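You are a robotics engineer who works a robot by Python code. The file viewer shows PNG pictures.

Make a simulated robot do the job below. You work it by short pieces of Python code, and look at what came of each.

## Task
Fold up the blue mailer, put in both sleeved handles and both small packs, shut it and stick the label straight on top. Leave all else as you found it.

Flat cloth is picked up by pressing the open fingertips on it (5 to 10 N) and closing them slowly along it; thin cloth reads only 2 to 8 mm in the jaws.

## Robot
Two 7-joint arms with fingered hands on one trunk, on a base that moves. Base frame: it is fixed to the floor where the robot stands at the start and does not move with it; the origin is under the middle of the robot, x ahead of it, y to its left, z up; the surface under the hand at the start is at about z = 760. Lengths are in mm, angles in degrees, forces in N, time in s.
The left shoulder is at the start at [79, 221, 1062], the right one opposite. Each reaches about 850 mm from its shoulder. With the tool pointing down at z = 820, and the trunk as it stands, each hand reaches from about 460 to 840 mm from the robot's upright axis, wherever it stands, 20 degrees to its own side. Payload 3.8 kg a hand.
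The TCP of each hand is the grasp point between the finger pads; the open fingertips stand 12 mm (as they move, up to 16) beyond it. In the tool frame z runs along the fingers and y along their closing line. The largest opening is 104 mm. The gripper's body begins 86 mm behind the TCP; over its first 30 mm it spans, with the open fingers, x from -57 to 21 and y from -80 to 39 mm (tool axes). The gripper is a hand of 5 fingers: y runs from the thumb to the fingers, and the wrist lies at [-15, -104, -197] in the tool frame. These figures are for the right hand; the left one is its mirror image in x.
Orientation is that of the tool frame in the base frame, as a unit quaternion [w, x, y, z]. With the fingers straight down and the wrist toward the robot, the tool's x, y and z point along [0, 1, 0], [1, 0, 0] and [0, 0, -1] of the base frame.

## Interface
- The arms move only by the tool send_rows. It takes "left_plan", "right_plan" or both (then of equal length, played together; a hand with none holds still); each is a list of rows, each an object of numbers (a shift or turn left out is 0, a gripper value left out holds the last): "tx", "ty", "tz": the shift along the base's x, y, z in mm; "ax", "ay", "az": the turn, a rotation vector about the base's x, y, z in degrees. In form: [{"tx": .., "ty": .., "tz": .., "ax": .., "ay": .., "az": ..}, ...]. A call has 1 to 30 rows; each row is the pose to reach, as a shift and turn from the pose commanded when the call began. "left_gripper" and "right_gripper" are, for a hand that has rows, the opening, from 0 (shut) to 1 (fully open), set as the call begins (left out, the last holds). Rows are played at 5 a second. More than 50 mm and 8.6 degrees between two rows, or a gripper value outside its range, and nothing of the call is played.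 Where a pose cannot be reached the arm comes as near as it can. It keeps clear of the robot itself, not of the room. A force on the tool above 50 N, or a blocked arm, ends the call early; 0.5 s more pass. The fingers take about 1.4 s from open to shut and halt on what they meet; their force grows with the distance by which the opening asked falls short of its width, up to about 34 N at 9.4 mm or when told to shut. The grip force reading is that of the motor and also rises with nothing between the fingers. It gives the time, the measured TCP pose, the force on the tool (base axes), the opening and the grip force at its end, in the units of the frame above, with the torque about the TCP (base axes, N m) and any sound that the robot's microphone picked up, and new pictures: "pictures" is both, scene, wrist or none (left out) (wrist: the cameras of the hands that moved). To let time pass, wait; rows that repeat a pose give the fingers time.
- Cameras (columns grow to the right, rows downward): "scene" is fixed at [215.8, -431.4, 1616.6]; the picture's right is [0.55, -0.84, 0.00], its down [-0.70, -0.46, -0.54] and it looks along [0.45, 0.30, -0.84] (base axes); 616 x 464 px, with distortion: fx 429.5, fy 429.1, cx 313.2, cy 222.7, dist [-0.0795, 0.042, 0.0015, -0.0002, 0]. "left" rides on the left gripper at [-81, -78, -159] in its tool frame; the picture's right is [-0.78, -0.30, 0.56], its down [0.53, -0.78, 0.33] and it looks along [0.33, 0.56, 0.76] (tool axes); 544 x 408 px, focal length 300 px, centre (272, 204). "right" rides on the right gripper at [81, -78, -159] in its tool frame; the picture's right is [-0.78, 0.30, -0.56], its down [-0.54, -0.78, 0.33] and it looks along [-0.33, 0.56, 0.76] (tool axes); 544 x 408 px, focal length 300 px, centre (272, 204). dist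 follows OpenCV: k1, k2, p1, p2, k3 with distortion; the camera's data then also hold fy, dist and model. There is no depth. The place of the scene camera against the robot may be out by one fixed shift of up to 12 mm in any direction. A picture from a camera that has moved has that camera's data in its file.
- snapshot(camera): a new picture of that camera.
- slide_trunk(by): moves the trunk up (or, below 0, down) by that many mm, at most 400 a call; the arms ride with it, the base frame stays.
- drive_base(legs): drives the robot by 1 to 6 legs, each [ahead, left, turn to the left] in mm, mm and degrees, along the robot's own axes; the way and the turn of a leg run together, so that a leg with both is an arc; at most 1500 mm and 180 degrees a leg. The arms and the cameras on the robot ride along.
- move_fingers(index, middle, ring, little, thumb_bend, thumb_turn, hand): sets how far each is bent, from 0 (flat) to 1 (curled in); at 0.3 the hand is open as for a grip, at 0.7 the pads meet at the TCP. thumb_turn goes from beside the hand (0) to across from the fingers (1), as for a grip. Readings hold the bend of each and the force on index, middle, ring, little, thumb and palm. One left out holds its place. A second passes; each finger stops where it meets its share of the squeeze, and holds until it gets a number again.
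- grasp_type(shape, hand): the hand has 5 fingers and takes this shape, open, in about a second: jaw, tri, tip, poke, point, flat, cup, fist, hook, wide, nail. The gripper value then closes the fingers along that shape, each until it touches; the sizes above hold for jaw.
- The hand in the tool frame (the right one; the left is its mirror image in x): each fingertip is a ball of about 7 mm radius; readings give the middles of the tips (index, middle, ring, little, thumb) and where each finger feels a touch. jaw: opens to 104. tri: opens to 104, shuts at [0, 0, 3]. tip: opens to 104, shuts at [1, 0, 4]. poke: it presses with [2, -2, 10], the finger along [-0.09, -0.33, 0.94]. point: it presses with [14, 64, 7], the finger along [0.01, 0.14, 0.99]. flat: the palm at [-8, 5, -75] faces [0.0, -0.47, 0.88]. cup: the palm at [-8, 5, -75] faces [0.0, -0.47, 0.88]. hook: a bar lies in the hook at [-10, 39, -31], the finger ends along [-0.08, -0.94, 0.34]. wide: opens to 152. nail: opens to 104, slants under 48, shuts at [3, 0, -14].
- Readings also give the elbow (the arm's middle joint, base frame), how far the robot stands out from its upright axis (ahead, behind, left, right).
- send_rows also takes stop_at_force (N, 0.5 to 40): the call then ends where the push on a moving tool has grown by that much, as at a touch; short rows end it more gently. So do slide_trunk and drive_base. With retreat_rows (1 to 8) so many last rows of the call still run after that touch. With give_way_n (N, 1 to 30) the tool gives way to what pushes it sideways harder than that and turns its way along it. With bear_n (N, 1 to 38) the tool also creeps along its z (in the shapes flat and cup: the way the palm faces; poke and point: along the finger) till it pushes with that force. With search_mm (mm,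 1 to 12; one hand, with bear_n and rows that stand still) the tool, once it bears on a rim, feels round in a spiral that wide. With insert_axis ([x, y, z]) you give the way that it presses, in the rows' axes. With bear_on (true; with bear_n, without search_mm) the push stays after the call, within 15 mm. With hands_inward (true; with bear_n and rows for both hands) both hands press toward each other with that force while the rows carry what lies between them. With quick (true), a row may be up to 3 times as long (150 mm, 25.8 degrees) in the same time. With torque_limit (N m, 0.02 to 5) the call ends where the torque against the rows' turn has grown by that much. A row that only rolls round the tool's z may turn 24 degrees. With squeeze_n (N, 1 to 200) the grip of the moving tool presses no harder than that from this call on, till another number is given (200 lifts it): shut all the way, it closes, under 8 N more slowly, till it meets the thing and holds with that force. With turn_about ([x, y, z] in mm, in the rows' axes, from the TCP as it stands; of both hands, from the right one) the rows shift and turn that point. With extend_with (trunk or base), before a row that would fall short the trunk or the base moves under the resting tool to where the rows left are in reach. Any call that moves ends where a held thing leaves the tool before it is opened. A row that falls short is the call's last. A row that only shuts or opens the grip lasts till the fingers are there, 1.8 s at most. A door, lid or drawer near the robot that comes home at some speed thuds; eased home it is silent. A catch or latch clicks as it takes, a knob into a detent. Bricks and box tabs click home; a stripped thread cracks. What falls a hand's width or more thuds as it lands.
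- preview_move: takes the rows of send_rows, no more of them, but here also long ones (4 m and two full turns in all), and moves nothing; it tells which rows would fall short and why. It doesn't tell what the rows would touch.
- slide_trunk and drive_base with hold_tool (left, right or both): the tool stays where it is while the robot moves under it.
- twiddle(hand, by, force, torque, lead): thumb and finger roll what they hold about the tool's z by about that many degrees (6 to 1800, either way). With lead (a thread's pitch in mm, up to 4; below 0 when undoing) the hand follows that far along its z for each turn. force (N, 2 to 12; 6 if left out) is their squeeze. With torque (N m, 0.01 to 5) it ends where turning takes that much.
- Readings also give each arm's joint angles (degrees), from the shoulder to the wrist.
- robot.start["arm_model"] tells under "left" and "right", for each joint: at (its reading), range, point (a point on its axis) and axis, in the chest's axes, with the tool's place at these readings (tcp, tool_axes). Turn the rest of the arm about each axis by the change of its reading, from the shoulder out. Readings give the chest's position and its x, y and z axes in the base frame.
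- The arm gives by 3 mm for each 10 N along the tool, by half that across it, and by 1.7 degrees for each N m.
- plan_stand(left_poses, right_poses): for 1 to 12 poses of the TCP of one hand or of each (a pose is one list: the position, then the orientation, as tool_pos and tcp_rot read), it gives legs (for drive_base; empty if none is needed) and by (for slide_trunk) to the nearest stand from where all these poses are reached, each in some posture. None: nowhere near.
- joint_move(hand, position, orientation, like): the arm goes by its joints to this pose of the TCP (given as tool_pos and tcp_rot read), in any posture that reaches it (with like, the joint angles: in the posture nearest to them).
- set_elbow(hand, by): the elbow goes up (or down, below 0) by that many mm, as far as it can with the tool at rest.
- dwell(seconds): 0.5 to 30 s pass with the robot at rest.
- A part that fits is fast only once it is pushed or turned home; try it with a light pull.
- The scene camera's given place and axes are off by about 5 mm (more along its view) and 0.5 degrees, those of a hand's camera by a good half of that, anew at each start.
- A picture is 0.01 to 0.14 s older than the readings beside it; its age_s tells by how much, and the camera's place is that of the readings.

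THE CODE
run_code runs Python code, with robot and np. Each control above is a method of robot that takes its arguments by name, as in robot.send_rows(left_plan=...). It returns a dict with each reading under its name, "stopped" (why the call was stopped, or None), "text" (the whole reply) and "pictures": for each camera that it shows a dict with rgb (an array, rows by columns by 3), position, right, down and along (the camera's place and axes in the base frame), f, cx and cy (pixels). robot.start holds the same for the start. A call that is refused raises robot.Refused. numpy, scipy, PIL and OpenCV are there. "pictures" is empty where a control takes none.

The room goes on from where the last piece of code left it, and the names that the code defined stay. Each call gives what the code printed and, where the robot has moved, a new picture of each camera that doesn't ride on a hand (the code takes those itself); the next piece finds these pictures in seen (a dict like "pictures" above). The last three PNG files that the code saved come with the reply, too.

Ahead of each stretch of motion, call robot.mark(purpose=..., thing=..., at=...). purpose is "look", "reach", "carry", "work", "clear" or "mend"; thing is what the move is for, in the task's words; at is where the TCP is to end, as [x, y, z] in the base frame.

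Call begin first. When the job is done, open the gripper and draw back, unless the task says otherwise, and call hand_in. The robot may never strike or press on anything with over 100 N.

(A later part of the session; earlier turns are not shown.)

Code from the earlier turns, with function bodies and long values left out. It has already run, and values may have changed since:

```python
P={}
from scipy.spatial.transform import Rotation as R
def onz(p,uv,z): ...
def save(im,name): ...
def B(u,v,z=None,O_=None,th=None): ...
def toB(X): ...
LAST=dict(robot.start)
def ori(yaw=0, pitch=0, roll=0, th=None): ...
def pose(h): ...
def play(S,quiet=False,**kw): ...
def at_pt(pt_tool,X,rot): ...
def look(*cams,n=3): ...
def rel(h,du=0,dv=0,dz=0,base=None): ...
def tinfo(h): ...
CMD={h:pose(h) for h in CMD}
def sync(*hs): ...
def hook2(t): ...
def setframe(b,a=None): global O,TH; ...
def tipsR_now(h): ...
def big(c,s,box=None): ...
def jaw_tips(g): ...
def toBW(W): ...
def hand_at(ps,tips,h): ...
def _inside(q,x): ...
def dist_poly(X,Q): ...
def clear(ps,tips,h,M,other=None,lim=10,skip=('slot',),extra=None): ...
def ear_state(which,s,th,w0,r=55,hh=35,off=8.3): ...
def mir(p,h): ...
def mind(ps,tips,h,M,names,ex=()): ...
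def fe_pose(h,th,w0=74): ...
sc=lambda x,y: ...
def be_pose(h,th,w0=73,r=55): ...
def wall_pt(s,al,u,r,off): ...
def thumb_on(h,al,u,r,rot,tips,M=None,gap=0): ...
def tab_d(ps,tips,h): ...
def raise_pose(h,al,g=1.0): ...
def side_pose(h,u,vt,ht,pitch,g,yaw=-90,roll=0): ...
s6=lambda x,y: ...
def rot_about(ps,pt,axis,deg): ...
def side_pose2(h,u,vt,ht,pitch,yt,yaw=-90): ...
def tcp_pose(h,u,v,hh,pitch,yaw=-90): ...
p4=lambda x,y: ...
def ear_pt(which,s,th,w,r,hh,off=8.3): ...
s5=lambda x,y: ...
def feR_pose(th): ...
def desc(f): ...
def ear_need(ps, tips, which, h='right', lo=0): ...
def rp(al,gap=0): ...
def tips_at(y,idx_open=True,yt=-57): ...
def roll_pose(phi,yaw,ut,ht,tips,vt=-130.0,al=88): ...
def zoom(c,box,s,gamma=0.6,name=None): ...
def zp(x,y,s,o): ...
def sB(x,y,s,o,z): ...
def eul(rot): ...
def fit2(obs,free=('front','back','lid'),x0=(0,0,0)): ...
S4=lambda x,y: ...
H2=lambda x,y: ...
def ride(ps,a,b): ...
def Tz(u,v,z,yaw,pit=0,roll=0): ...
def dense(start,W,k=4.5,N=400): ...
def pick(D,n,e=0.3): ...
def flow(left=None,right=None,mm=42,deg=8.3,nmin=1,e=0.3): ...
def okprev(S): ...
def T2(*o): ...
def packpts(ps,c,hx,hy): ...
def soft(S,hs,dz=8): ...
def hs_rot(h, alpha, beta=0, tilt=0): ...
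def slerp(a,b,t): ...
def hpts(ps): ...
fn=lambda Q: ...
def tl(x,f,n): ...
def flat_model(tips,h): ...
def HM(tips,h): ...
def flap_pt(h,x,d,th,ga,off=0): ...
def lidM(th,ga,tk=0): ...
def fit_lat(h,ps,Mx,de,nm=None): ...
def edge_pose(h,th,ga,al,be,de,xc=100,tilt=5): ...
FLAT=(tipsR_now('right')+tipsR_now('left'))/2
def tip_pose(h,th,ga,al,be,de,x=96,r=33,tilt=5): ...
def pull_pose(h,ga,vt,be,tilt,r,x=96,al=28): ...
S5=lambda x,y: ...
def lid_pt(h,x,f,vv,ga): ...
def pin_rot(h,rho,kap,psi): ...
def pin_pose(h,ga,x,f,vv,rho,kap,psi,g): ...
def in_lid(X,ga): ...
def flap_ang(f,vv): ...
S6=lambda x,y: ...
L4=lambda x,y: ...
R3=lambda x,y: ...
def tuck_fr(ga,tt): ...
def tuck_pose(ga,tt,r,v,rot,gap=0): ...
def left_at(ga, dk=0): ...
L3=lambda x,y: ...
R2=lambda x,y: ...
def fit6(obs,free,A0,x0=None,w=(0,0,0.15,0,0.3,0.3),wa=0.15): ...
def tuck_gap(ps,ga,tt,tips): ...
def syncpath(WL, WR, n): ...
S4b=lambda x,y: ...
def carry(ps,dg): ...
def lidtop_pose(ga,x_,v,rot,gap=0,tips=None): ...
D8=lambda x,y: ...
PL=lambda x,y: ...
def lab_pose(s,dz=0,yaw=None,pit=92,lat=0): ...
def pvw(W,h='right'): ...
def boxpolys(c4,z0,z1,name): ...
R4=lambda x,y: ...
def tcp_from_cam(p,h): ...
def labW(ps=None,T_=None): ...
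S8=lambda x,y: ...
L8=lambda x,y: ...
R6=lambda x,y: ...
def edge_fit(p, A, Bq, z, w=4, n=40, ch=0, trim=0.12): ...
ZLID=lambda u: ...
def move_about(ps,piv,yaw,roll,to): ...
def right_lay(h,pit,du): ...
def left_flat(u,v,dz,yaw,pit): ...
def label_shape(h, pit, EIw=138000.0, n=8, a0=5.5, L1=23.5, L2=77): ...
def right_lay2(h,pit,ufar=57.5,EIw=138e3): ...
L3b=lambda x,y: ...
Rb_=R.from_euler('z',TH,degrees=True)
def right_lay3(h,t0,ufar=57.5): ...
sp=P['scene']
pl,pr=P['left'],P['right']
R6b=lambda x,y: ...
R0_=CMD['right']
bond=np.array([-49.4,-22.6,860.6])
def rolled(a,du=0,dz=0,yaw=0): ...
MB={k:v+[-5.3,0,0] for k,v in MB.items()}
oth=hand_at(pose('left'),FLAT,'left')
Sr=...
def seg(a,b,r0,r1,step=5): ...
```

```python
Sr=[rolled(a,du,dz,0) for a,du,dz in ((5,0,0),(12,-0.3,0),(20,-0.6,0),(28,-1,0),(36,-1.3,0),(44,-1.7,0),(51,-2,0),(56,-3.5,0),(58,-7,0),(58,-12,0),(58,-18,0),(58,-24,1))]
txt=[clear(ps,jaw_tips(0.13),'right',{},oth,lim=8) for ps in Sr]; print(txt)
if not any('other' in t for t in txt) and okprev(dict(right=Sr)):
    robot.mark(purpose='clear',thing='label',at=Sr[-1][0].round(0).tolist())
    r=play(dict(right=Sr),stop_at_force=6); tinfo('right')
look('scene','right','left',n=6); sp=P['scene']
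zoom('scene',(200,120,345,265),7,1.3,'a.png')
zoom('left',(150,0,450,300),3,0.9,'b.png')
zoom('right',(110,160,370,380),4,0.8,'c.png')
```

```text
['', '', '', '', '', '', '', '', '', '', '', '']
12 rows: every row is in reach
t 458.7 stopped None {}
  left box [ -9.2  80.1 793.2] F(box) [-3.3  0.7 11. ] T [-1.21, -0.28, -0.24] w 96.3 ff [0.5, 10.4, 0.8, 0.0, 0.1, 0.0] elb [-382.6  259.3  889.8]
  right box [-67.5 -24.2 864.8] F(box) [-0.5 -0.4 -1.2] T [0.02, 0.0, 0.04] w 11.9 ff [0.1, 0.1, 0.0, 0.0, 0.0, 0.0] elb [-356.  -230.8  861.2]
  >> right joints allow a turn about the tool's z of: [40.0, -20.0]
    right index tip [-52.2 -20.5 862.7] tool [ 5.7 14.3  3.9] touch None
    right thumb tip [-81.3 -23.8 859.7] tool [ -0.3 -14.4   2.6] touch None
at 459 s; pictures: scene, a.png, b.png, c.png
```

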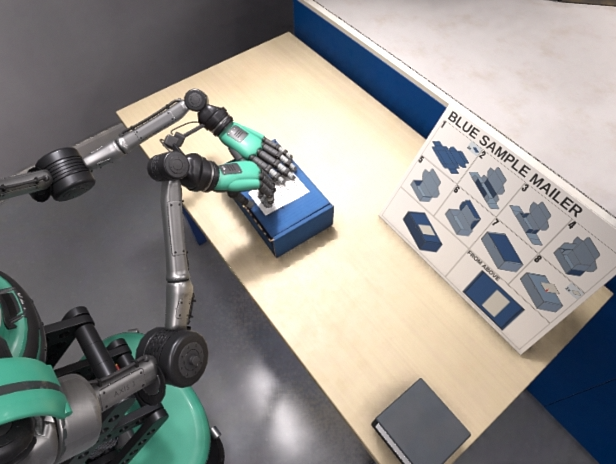

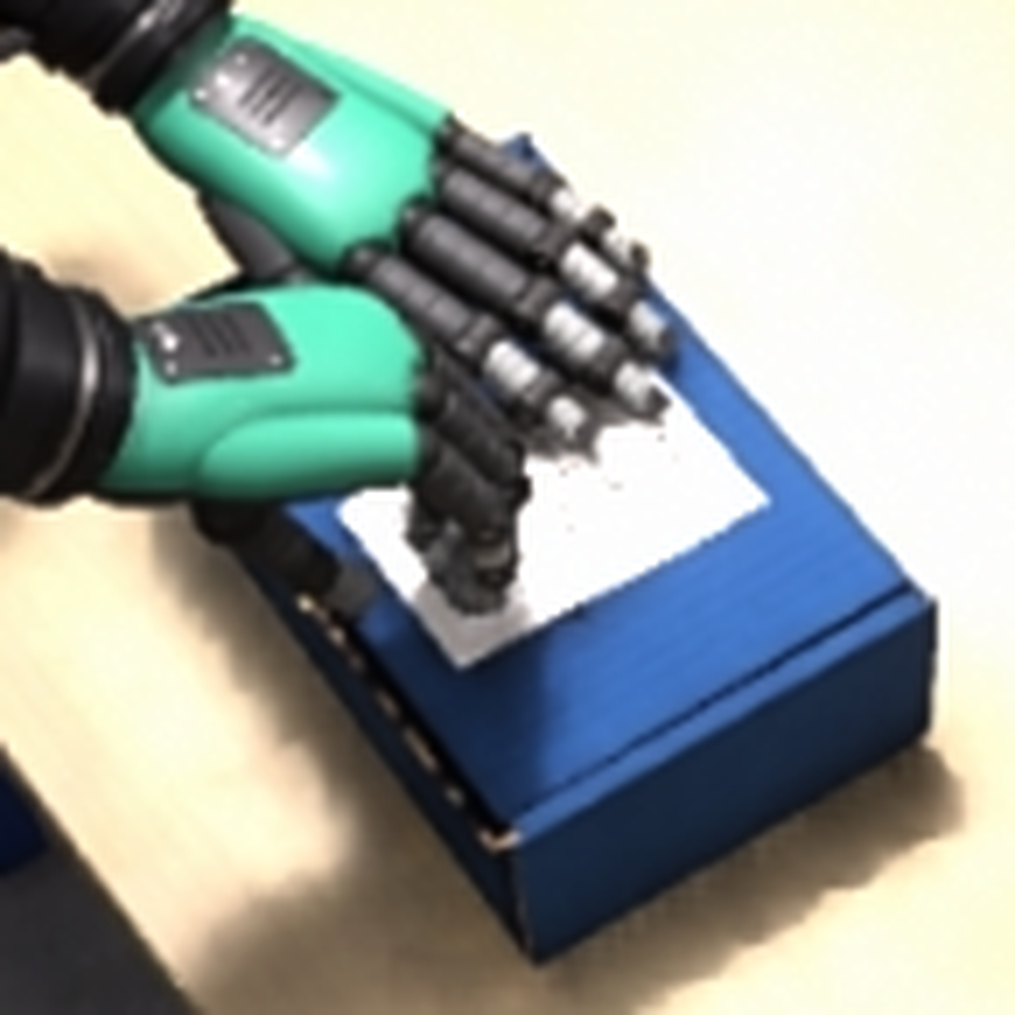

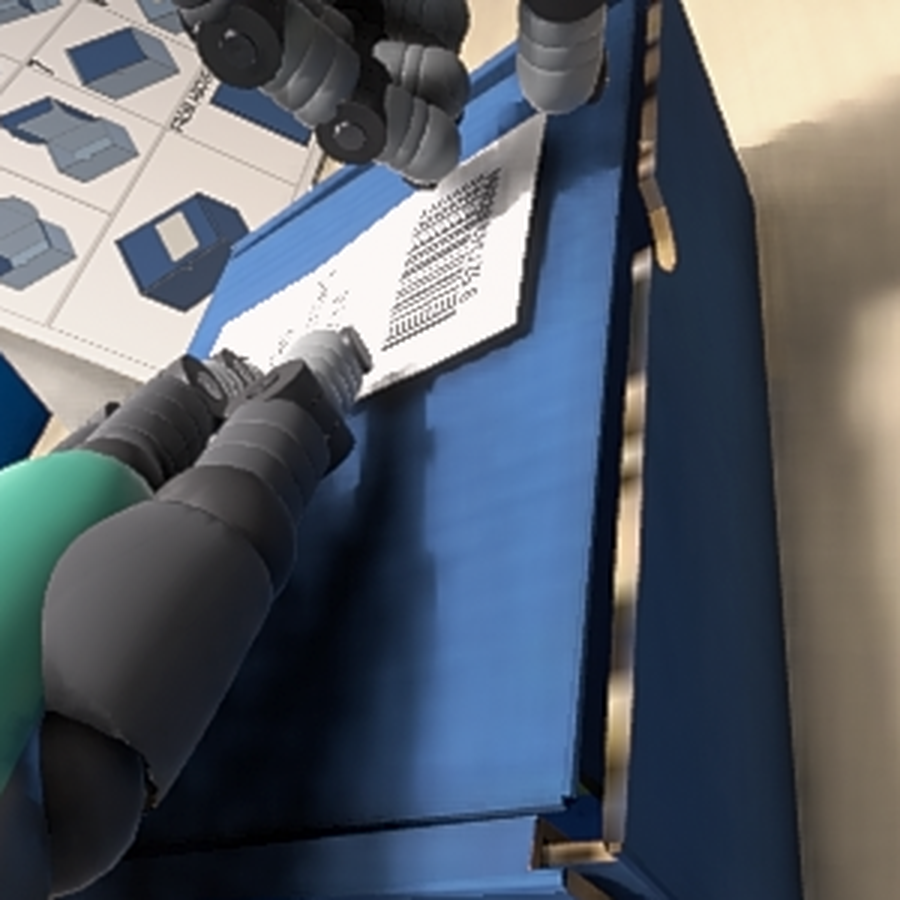

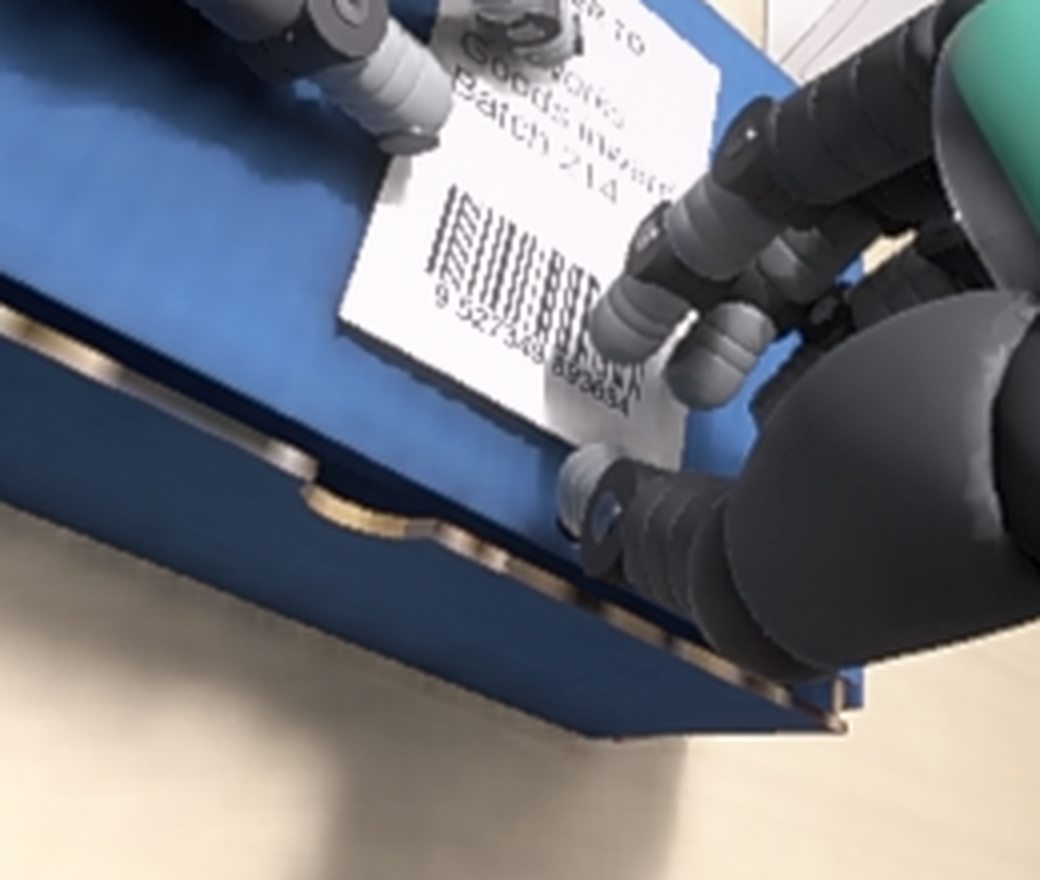

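```python
LNOM=left_flat(40,-3,0,-66,15)
print('back edge',edge_fit(sp,S8(700,280),S8(975,595),838.5,w=1.8),'far',edge_fit(sp,S8(700,375),S8(803,492),839,w=1.6,n=30),'right',edge_fit(sp,S8(640,580),S8(800,492),839,w=1.6,n=30))
setframe([-5.5,0,0,0],dict(front=85.5))
MB=lidM(110,91.3,90); print(MB['front'][[1,7]].round(1),MB['lid'].round(1))
ZLID=lambda u: 838.6-(77-u)*0.024
def left_rub(u,v,yaw,pit,roll=0,dz=0): return at_pt(mir(FLAT[1],'left'),(u,v,ZLID(u)+7.3+dz),ori(yaw,pit,0)*R.from_rotvec([0,np.radians(roll),0]))
RHOLD=at_pt(jaw_tips(0.03)[4],(-52,-97,ZLID(-52)+8),ori(22,14,0))
othR=hand_at(RHOLD,jaw_tips(0.03),'right'); print('right hold',clear(RHOLD,jaw_tips(0.03),'right',MB,lim=8))
for u,v,yaw,pit,roll in ((46,-3,-66,15,0),(20,3,-58,15,0),(-20,5,-46,12,0),(-46,5,-36,8,0),(-46,5,-36,8,4),(-46,5,-36,8,-4),(-46,-47,-30,8,0),(0,-46,-30,14,0),(47,-46,-32,16,0),(47,-21,-35,16,0)):
    ps=left_rub(u,v,yaw,pit,roll)
    print((u,v,yaw,pit,roll),[(toB(ps[0]+ps[1].apply(mir(t,'left')))-[0,0,835]).round(1).tolist() for t in FLAT[[0,2,4]]],clear(ps,FLAT,'left',{k:MB[k] for k in('front','stL','stR')},othR,lim=15))
```

```text
back edge (array([ 71.4, -47.8]), np.float64(-0.01), np.float64(0.25)) far (array([ 51.6, -33.5]), np.float64(0.43), np.float64(0.29)) right (array([ 24.8, -59.3]), np.float64(0.84), np.float64(0.4))
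frame [662.6 -36.4] -22.03
[[ -83.1 -118.   838.6]
 [ -83.1  118.   838.6]] [[  77.  -111.   838.8]
 [ -72.5 -111.   835.4]
 [ -72.5  111.   835.4]
 [  77.   111.   838.8]]
right hold lid:thumb -1 soR:ring 5 stR:ring 3 siR:ring 3 lfR:middle 7
(46, -3, -66, 15, 0) [[20.7, -2.8, 10.8], [62.7, 13.7, 11.5], [-23.0, 26.0, 22.6]] 
(20, 3, -58, 15, 0) [[-5.1, -0.3, 10.1], [34.2, 21.8, 10.9], [-52.3, 22.2, 22.0]] 
(-20, 5, -46, 12, 0) [[-43.9, -3.5, 9.7], [-9.9, 26.3, 10.4], [-94.2, 8.2, 23.9]] front:thumb 15
(-46, 5, -36, 8, 0) [[-67.9, -7.6, 9.8], [-39.7, 27.7, 10.3], [-118.7, -5.5, 27.0]] front:index 8
(-46, 5, -36, 8, 4) [[-67.9, -7.8, 8.2], [-40.0, 27.5, 11.8], [-119.3, -7.1, 23.4]] front:index 7
(-46, 5, -36, 8, -4) [[-67.9, -7.2, 11.4], [-39.4, 27.7, 8.8], [-117.9, -3.6, 30.4]] front:index 9
(-46, -47, -30, 8, 0) [[-66.5, -61.8, 9.8], [-42.1, -23.8, 10.3], [-117.2, -65.0, 27.0]] front:index 7 other-10:index 12
(0, -46, -30, 14, 0) [[-20.6, -60.7, 9.8], [3.7, -22.7, 10.6], [-72.7, -63.2, 22.5]] front:thumb 12 other-10:index 2
(47, -46, -32, 16, 0) [[25.9, -60.0, 10.6], [51.5, -22.8, 11.4], [-26.6, -60.4, 21.7]] other-10:thumb -4
(47, -21, -35, 16, 0) [[25.2, -33.8, 10.6], [52.7, 1.9, 11.4], [-27.2, -31.5, 21.7]]
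at 459 s; pictures: none, as the robot has not moved
```

```python
RHOLD=at_pt(jaw_tips(0.03)[4],(-57,-99,ZLID(-57)+8),ori(15,14,0))
othR=hand_at(RHOLD,jaw_tips(0.03),'right')
Wl=[left_rub(*q) for q in ((44,0,-65,15),(20,3,-58,15),(-15,5,-48,13),(-42,5,-41,9),(-47,-4,-40,8),(-47,-36,-39,8),(-41,-46,-40,10),(0,-46,-42,15),(41,-46,-44,16),(47,-38,-45,16),(46,-21,-46,16))]
CMD['left']=LNOM
SL=flow(left=Wl,mm=11,deg=3,e=0.15)
print(len(SL['left']),[clear(ps,FLAT,'left',{k:MB[k] for k in('front','stL','stR')},othR,lim=5) for ps in SL['left']])
hov=(RHOLD[0]+[0,0,4],RHOLD[1])
S=flow(right=[(RHOLD[0]+B(-4,22,20)-B(0,0,0),slerp(CMD['right'][1],RHOLD[1],0.7)),hov],mm=24,e=0.6)
print([toB(p[0]).round(0).tolist() for p in S['right']])
if okprev(S) and okprev(SL):
    robot.mark(purpose='reach',thing='blue mailer (steady it)',at=RHOLD[0].round(0).tolist())
    r=play(S,right_gripper=0.03)
    r=play(dict(right=[RHOLD]*3),bear_n=10,insert_axis=[0,0,-1],bear_on=True)
```

```text
37 ['', '', '', '', '', '', '', '', '', '', '', '', '', '', '', '', '', '', 'front:index 5', 'front:index 4', 'front:index 4', '', '', '', '', '', '', '', '', '', '', '', '', '', '', '', '']
[[-60.0, -38.0, 867.0], [-55.0, -61.0, 869.0], [-51.0, -84.0, 865.0], [-49.0, -97.0, 853.0]]
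4 rows: right hand would fall short: row 3, 4 (row 3: joint 5, 7 at its end (1 is at the shoulder); short by 9.0 mm and 3.0 degrees; another posture of the arm reaches the last pose; with extend_with the robot looks for a place from which the rows are in reach)
at 459 s; pictures: scene
```

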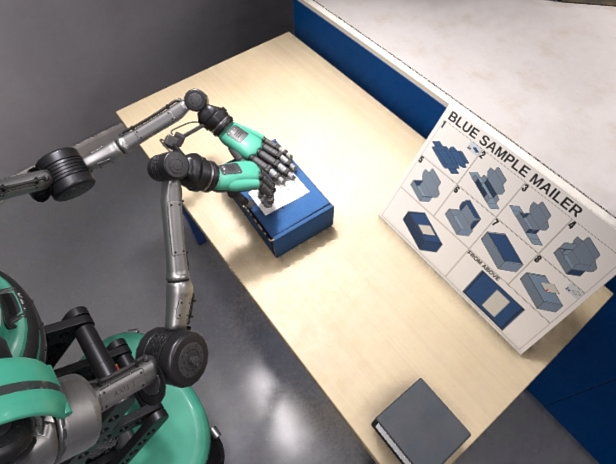

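```python
print(LAST['right_joint angles'],[j['range'] for j in robot.start['arm_model']['right']['joints']] if 'joints' in robot.start['arm_model']['right'] else robot.start['arm_model']['right'].keys(),eul(CMD['right'][1]))
def hold_path(yaw,pit,roll):
    RH_=at_pt(jaw_tips(0.03)[4],(-57,-99,ZLID(-57)+8),ori(yaw,pit,roll)); hov=(RH_[0]+[0,0,4],RH_[1])
    return RH_,flow(right=[(RH_[0]+B(-4,22,20)-B(0,0,0),slerp(CMD['right'][1],RH_[1],0.7)),hov],mm=24,e=0.6)
for o in ((15,28,0),(5,28,0),(0,20,0),(-5,25,0),(0,20,8),(0,20,-8),(10,35,0)):
    RH_,S_=hold_path(*o); t=pvw(S_['right']+[(RH_[0]-[0,0,8],RH_[1]),(RH_[0]+B(-60,-50,70)-B(0,0,0),RH_[1])]).split('\n')[0]
    oth_=hand_at(RH_,jaw_tips(0.03),'right')
    print(o,eul(RH_[1]),t[:110],'|',clear(RH_,jaw_tips(0.03),'right',MB,lim=5),'|',[c_ for c_ in (clear(ps,FLAT,'left',{},oth_,lim=3) for ps in SL['left'][14::2]) if c_])
```

```text
[56.7, -3.9, -42.2, 95.0, 163.6, 103.9, -139.9] dict_keys(['at', 'range', 'point', 'axis', 'slides', 'tcp', 'tool_axes']) yaw -6.7 pitch 10.9 xz -9.6
(15, 28, 0) yaw 15.0 pitch 28.0 xz -0.0 right hand would fall short: row 4, 5, 6, 7 (row 4: joint 5, 7 at its end (1 is at the shoulder); short by 8.0 | lid:thumb -1 | []
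(5, 28, 0) yaw 5.0 pitch 28.0 xz 0.0 every row is in reach | lid:thumb -1 | []
(0, 20, 0) yaw -0.0 pitch 20.0 xz 0.0 every row is in reach | lid:thumb -1 stR:middle 3 siR:middle 3 lfR:middle 4 | []
(-5, 25, 0) yaw -5.0 pitch 25.0 xz -0.0 every row is in reach | lid:thumb -1 stR:middle 3 siR:middle 3 | ['other-10:cam 1', 'other-10:cam 2']
(0, 20, 8) yaw 0.0 pitch 20.0 xz 8.0 every row is in reach | lid:thumb -1 feR:middle 5 soR:ring 3 stR:middle 1 siR:middle 1 lfR:middle 3 | []
(0, 20, -8) yaw 0.0 pitch 20.0 xz -8.0 every row is in reach | lid:thumb -1 stR:middle 4 siR:middle 4 | ['other-10:cam -3', 'other-10:cam -4']
(10, 35, 0) yaw 10.0 pitch 35.0 xz -0.0 right hand would fall short: row 8 (row 8: joint 5, 7 at its end (1 is at the shoulder); short by 99.0 mm and  | lid:thumb -1 | []
at 459 s; pictures: scene
```

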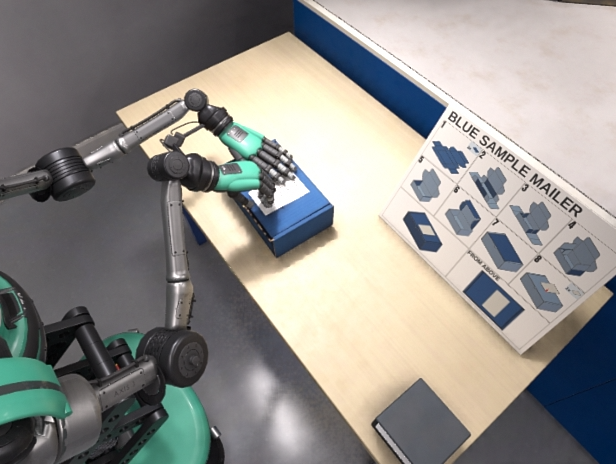

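```python
RHOLD,S=hold_path(3,28,0)
SL=flow(left=Wl,mm=14,deg=3.5,e=0.15)
oth_=hand_at(RHOLD,jaw_tips(0.03),'right'); print([c_ for c_ in (clear(ps,FLAT,'left',{},oth_,lim=5) for ps in SL['left']) if c_])
if okprev(S) and okprev(SL):
    robot.mark(purpose='reach',thing='blue mailer (steady it)',at=RHOLD[0].round(0).tolist())
    r=play(S,right_gripper=0.03)
    if not r['stopped']:
        r=play(dict(right=[RHOLD]*3),bear_n=10,insert_axis=[0,0,-1],bear_on=True)
        CMD['right']=RHOLD
        if not r['stopped'] and r['right_force'][2]>4:
            robot.mark(purpose='work',thing='label',at=Wl[-1][0].round(0).tolist())
            r=play(SL,bear_n=11,insert_axis=[0,0,-1]); tinfo('left')
look('scene','right','left',n=6); sp=P['scene']
zoom('scene',(200,120,345,265),7,1.3,'a.png')
zoom('left',(150,0,450,300),3,0.9,'b.png')
zoom('right',(0,0,544,408),2,0.8,'c.png')
```

```text
[]
5 rows: every row is in reach
29 rows: every row is in reach
t 460.2 stopped None {}
  left box [ -3.6  79.9 793.2] F(box) [-3.3  1.6 13.1] T [-1.32, -0.3, -0.23] w 0.0 ff [1.0, 10.8, 1.2, 0.1, 0.1, 0.0] elb [-379.3  257.3  889.8]
  right box [-48.5 -99.8 853.2] F(box) [-0.3  0.1  0.2] T [-0.01, 0.03, 0.01] w 2.1 ff [0.1, 0.0, 0.0, 0.1, 0.1, 0.0] elb [-439.3 -305.7  794.7]
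  >> right joints allow a turn about the tool's z of: [60.0, 0.0]
t 461.3 stopped None {}
  left box [ -3.9  79.7 793.6] F(box) [-1.9 -0.2 12. ] T [-1.22, -0.22, -0.11] w 96.2 ff [0.7, 11.2, 0.5, 0.0, 0.1, 0.0] elb [-377.8  257.4  891.6]
  right box [-50.6 -99.7 849.8] F(box) [-3.1 -1.1  9.8] T [0.01, 0.04, 0.03] w 3.2 ff [0.0, 0.0, 0.0, 0.1, 9.3, 0.1] elb [-440.9 -305.3  793. ]
  >> right joints allow a turn about the tool's z of: [50.0, 0.0]
t 467.6 stopped None {}
  left box [-28.   38.2 792.3] F(box) [-0.2 -4.2  8.2] T [-0.53, -0.41, -0.25] w 0.2 ff [0.6, 6.7, 0.7, 0.1, 0.0, 0.0] elb [-420.5  266.7  848.8]
  right box [-48.6 -99.1 851.7] F(box) [-0.9 -0.1  9.7] T [0.03, 0.06, -0.02] w 3.2 ff [0.0, 0.1, 0.1, 0.0, 10.5, 0.0] elb [-438.1 -302.3  793.6]
  >> left joints allow a turn about the tool's z of: [90.0, -150.0]
    left index tip [ 22.1 -31.7 844.7] tool [-11.5  96.9 -25. ] touch (array([ 21.8, -32. , 838.5]), 'rel', array([-0.3, -0.3, -6.2]))
    left middle tip [ 48.3 -21.8 844.5] tool [ 14.3 107.1 -21.6] touch (array([ 48.1, -22.6, 839.6]), 'rel', array([-0.2, -0.8, -4.9]))
    left ring tip [ 54.8  -2.1 845.2] tool [ 32.6  97.9 -25.1] touch (array([ 55.9,  -2.6, 840. ]), 'rel', array([ 1.1, -0.4, -5.2]))
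    left thumb tip [-30.4 -19.5 853.8] tool [-41.2  56.6 -47. ] touch None
at 468 s; pictures: scene, a.png, b.png, c.png
```

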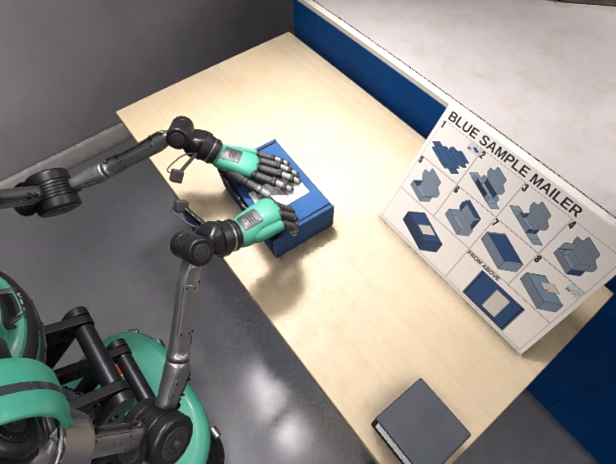

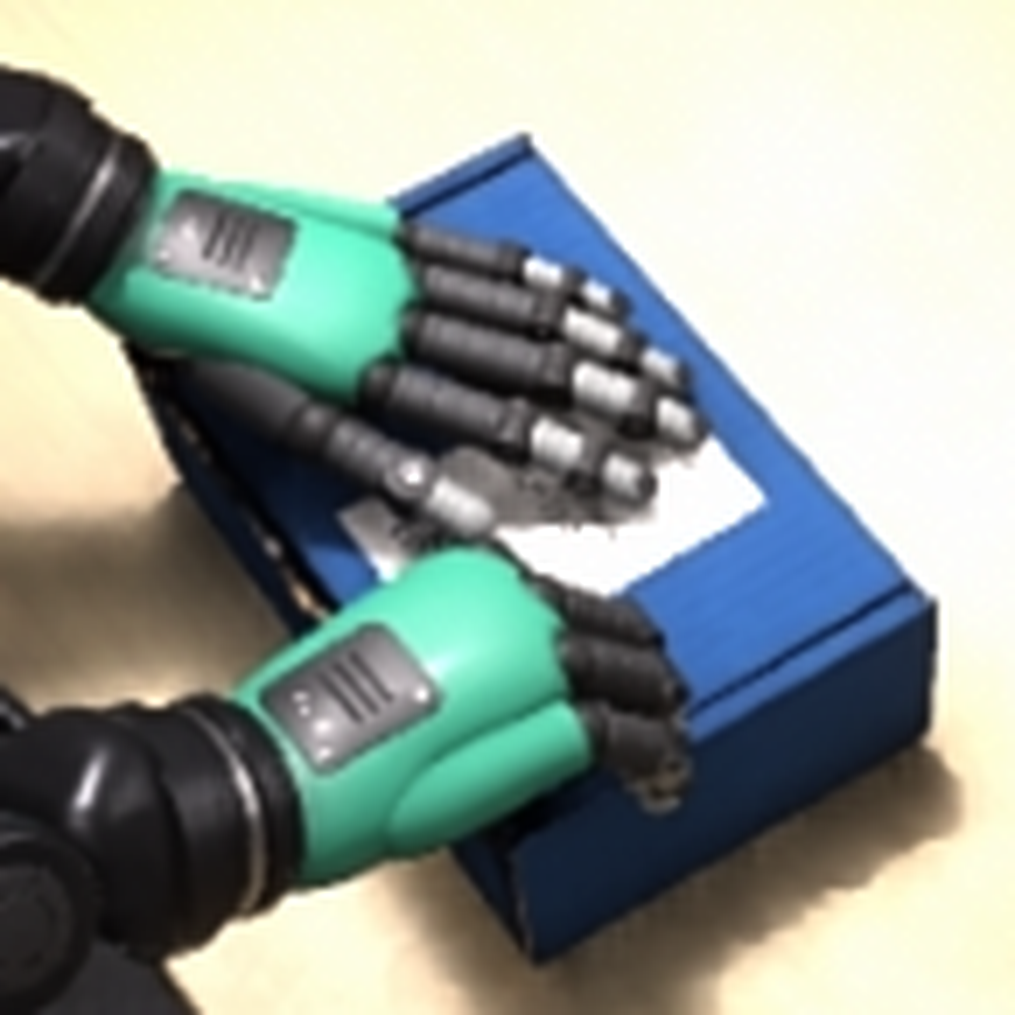

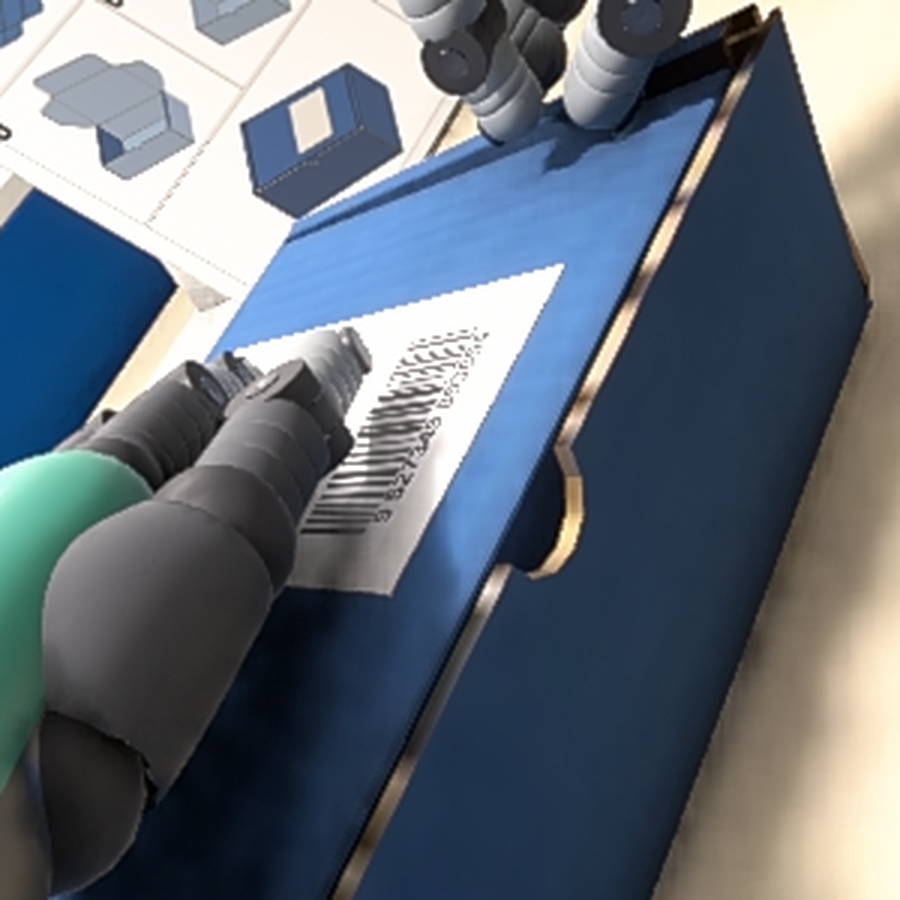

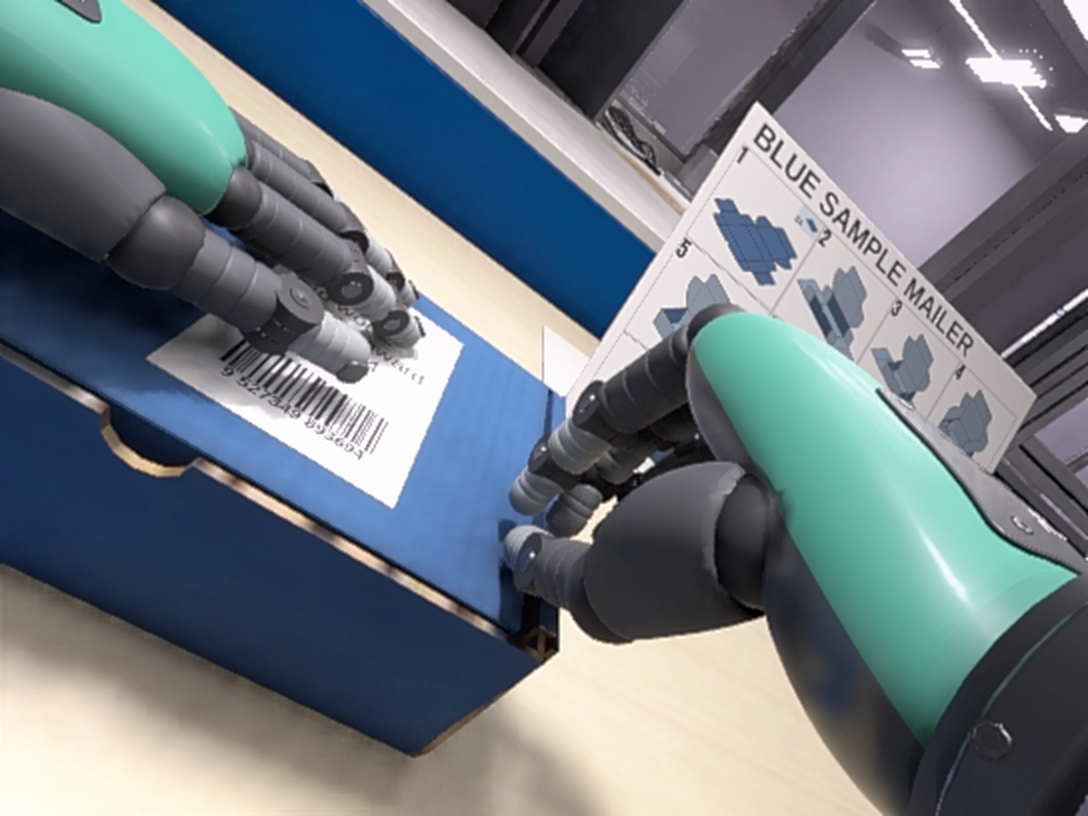

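```python
CMD['left']=Wl[-1]
W2_=[left_rub(*q) for q in ((20,-21,-45,16),(-15,-21,-43,13),(-47,-21,-41,8))]
S=flow(left=W2_,mm=14,deg=3.5,e=0.3)
print([c_ for c_ in (clear(ps,FLAT,'left',{'front':MB['front']},oth_,lim=3) for ps in S['left']) if c_])
if okprev(S):
    robot.mark(purpose='work',thing='label',at=W2_[-1][0].round(0).tolist())
    r=play(S,bear_n=12,insert_axis=[0,0,-1]); tinfo('left'); CMD['left']=W2_[-1]
# plan the way out for both hands
Lup=rel('left',-4,6,28); Lend=rel('left',-45,115,95)
Rup=rel('right',-4,-3,26); Rend=(rel('right',-45,-75,95)[0],ori(-8,28,0))
SO=flow(left=[Lup,Lend],right=[Rup,Rend],mm=36,e=0.7)
for l,r_ in zip(SO['left'],SO['right']): print(toB(l[0]).round(0),toB(r_[0]).round(0),clear(r_,jaw_tips(0.5),'right',MB,hand_at(l,FLAT,'left'),lim=15))
okprev(SO)
```

```text
[]
9 rows: every row is in reach
t 469.9 stopped None {}
  left box [-127.6   37.6  800.4] F(box) [ 5.3 -0.5 14.8] T [-1.25, -0.74, 0.3] w 96.0 ff [1.5, 10.1, 3.7, 0.1, 0.0, 0.0] elb [-472.3  299.1  832.4]
  right box [-48.8 -98.8 851.4] F(box) [-1.4 -0.1  9.3] T [0.02, 0.04, 0.02] w 3.7 ff [0.1, 0.0, 0.0, 0.0, 9.9, 0.1] elb [-438.1 -302.3  793.6]
  >> left joints allow a turn about the tool's z of: [180.0, -100.0]
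    left index tip [-66.2 -29.5 841.1] tool [-11.1  96.1 -23.7] touch (array([-67. , -30.9, 836.9]), 'rel', array([-0.7, -1.4, -4.2]))
    left middle tip [-42.9 -21.1 842. ] tool [ 10.4 108.4 -22.2] touch (array([-44.2, -20.9, 837.5]), 'rel', array([-1.3,  0.2, -4.5]))
    left ring tip [-37.4   2.7 842.1] tool [ 32.1  97.3 -24.3] touch (array([-37.2,   2.2, 837.1]), 'rel', array([ 0.2, -0.5, -5. ]))
    left thumb tip [-118.6  -24.5  856.7] tool [-41.2  56.6 -47. ] touch None
[-133.   40.  821.] [-51. -99. 862.] front:thumb -2 lid:thumb 3 tuck:thumb 3 feR:thumb 10 soR:thumb 13 stR:thumb 8 siR:thumb 8 lfR:thumb 12
[-136.   47.  843.] [ -56. -103.  882.] 
[-144.   66.  866.] [ -64. -114.  906.] 
[-154.   92.  885.] [ -73. -131.  925.] 
[-164.  118.  896.] [ -83. -150.  937.] 
[-172.  140.  901.] [ -91. -165.  943.] 
[-176.  153.  903.] [ -95. -174.  945.] 
7 rows: every row is in reach
at 470 s; pictures: scene
```

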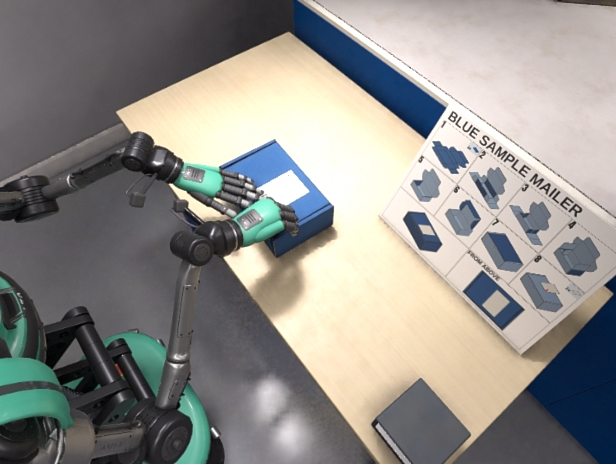

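```python
robot.mark(purpose='clear',thing='blue mailer',at=Rend[0].round(0).tolist())
r=play(dict(left=[rel('left',0,0,16),rel('left',-3,6,38)],right=[rel('right',0,0,14),rel('right',-3,-3,36)]),quiet=True)
if not r['stopped']:
    SO=flow(left=[SO['left'][3],Lend],right=[SO['right'][3],Rend],mm=36,e=0.6)
    if okprev(SO): r=play(SO,right_gripper=1.0,squeeze_n=200)
look('scene','right','left',n=8); sp=P['scene']
zoom('scene',(200,120,345,265),7,1.3,'a.png')
zoom('left',(0,0,544,408),2,0.9,'b.png')
zoom('right',(0,0,544,408),2,0.8,'c.png')
```

```text
5 rows: every row is in reach
t 473.0 stopped None {}
  left box [-177.3  152.2  885. ] F(box) [ 0.6  0.1 -0.4] T [0.0, -0.01, 0.03] w 0.0 ff [0.0, 0.0, 0.0, 0.1, 0.0, 0.0] elb [-499.8  358.5  869.7]
  right box [ -95.3 -174.5  940.7] F(box) [ 0.1 -0.9 -0.4] T [-0.03, 0.0, 0.0] w 97.1 ff [0.0, 0.1, 0.0, 0.0, 0.1, 0.0] elb [-417.8 -312.3  805.9]
  >> left joints allow a turn about the tool's z of: [180.0, -70.0]
  >> right joints allow a turn about the tool's z of: [70.0, -10.0]
at 474 s; pictures: scene, a.png, b.png, c.png
```

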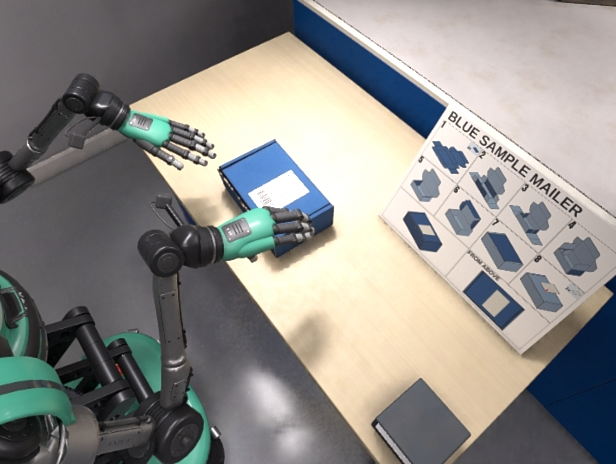

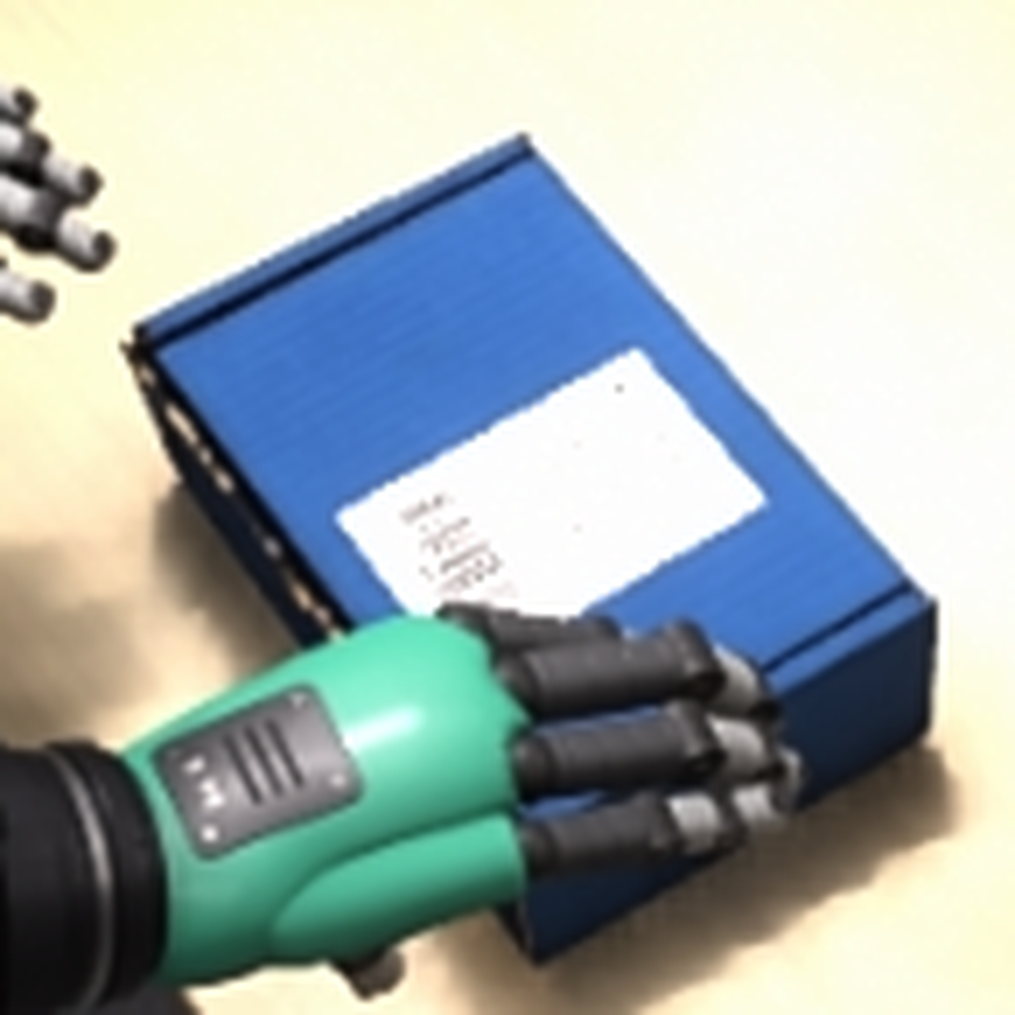

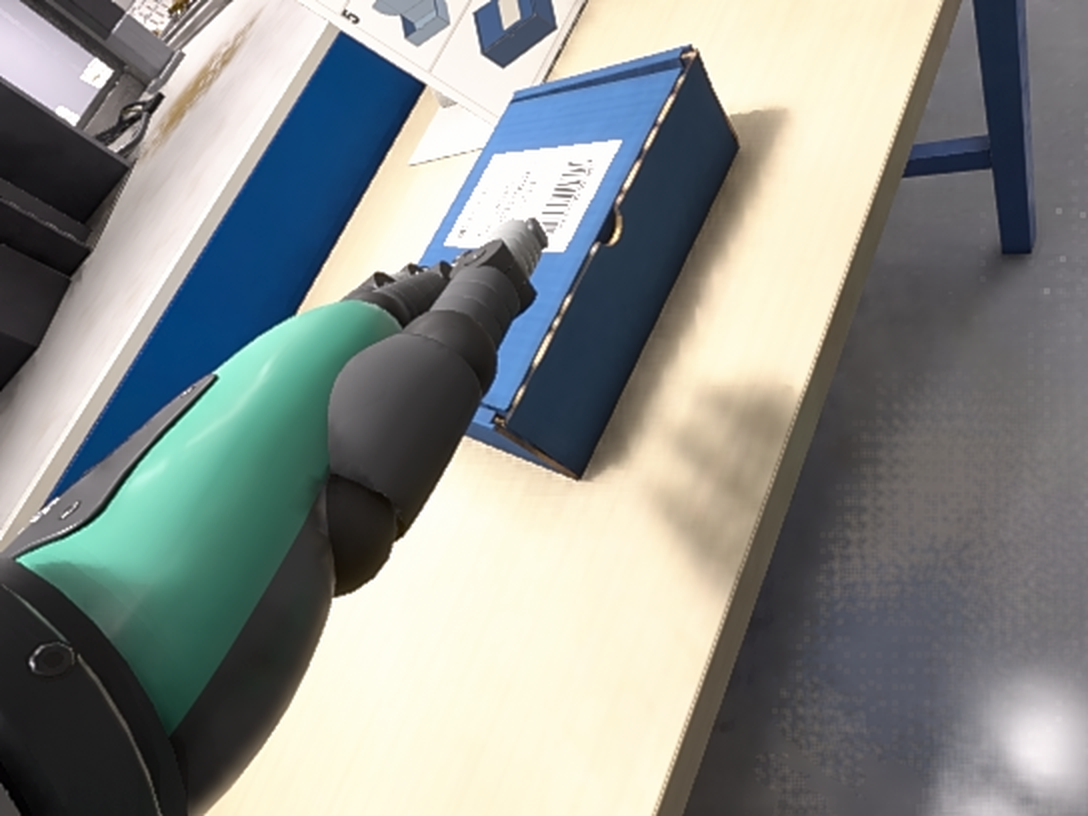

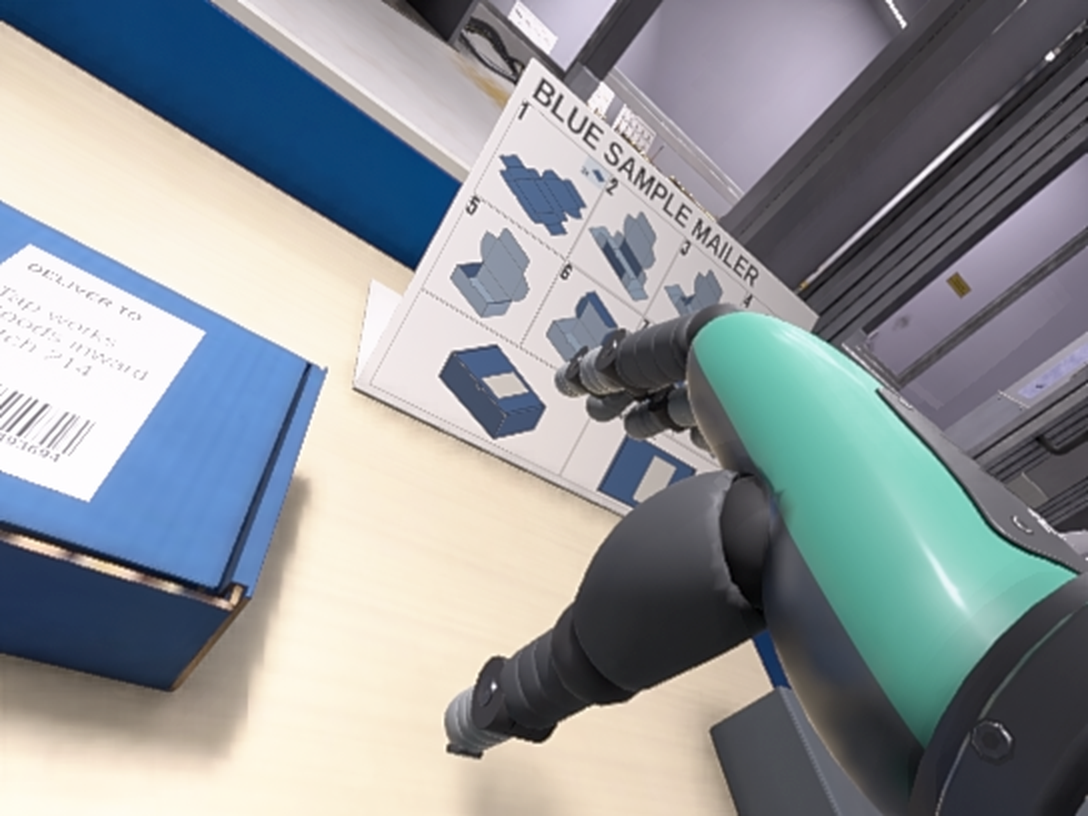

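```python
S7=lambda x,y: zp(x,y,7,(200,120))
print('back edge',edge_fit(sp,S7(535,150),S7(915,590),838.5,w=1.8))
print('label left',edge_fit(sp,S7(334,513),S7(637,346),837.5,w=1.6),'far',edge_fit(sp,S7(637,346),S7(769,498),838.5,w=1.6),'right',edge_fit(sp,S7(600,595),S7(769,498),838,w=1.6))
print([toB(onz(sp,S7(*q),z)) for q,z in (((334,513),836),((637,346),838.5),((769,498),838.5))], toB(onz(P['right'],H2(90,501),836)))
for h,t in (('left',FLAT),('right',jaw_tips(1.0))): print(h,clear(pose(h),t,h,{k:MB[k] for k in ('lid','front','stL','stR')},lim=200))
a=np.asarray(robot.start['pictures']['scene']['rgb']); b=np.clip(sp['rgb'],0,255).astype(np.uint8)
save(np.hstack([a,b]),'a.png')
```

```text
back edge (array([76.8, -3.6]), np.float64(-0.08), np.float64(0.24))
label left (array([-1.8, 19.2]), np.float64(1.55), np.float64(0.36)) far (array([ 57.1, -19.2]), np.float64(0.09), np.float64(0.3)) right (array([ 25. , -59.1]), np.float64(1.14), np.float64(0.38))
[array([-59.3,  19.1, 836. ]), array([ 57.6,  20.1, 838.5]), array([ 57.9, -57.1, 838.5])] [-60.4 -59.5 836. ]
left lid:middle 78 front:middle 72 stL:ring 74 table:middle 151
right lid:thumb 112 front:thumb 100 stR:thumb 104 table:thumb 143
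at 474 s; pictures: a.png
```

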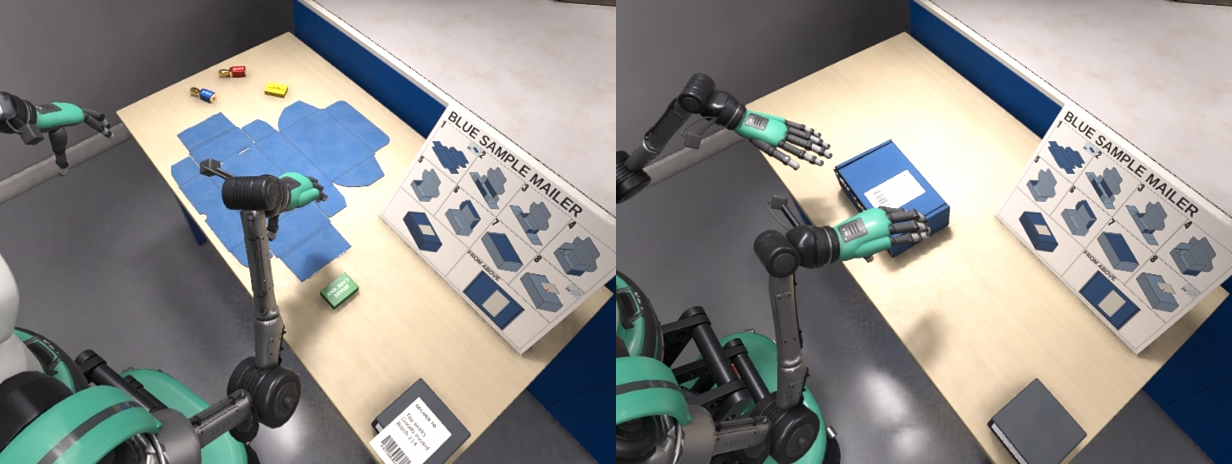

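Request:
hand_in()

```text
Handed in.
```

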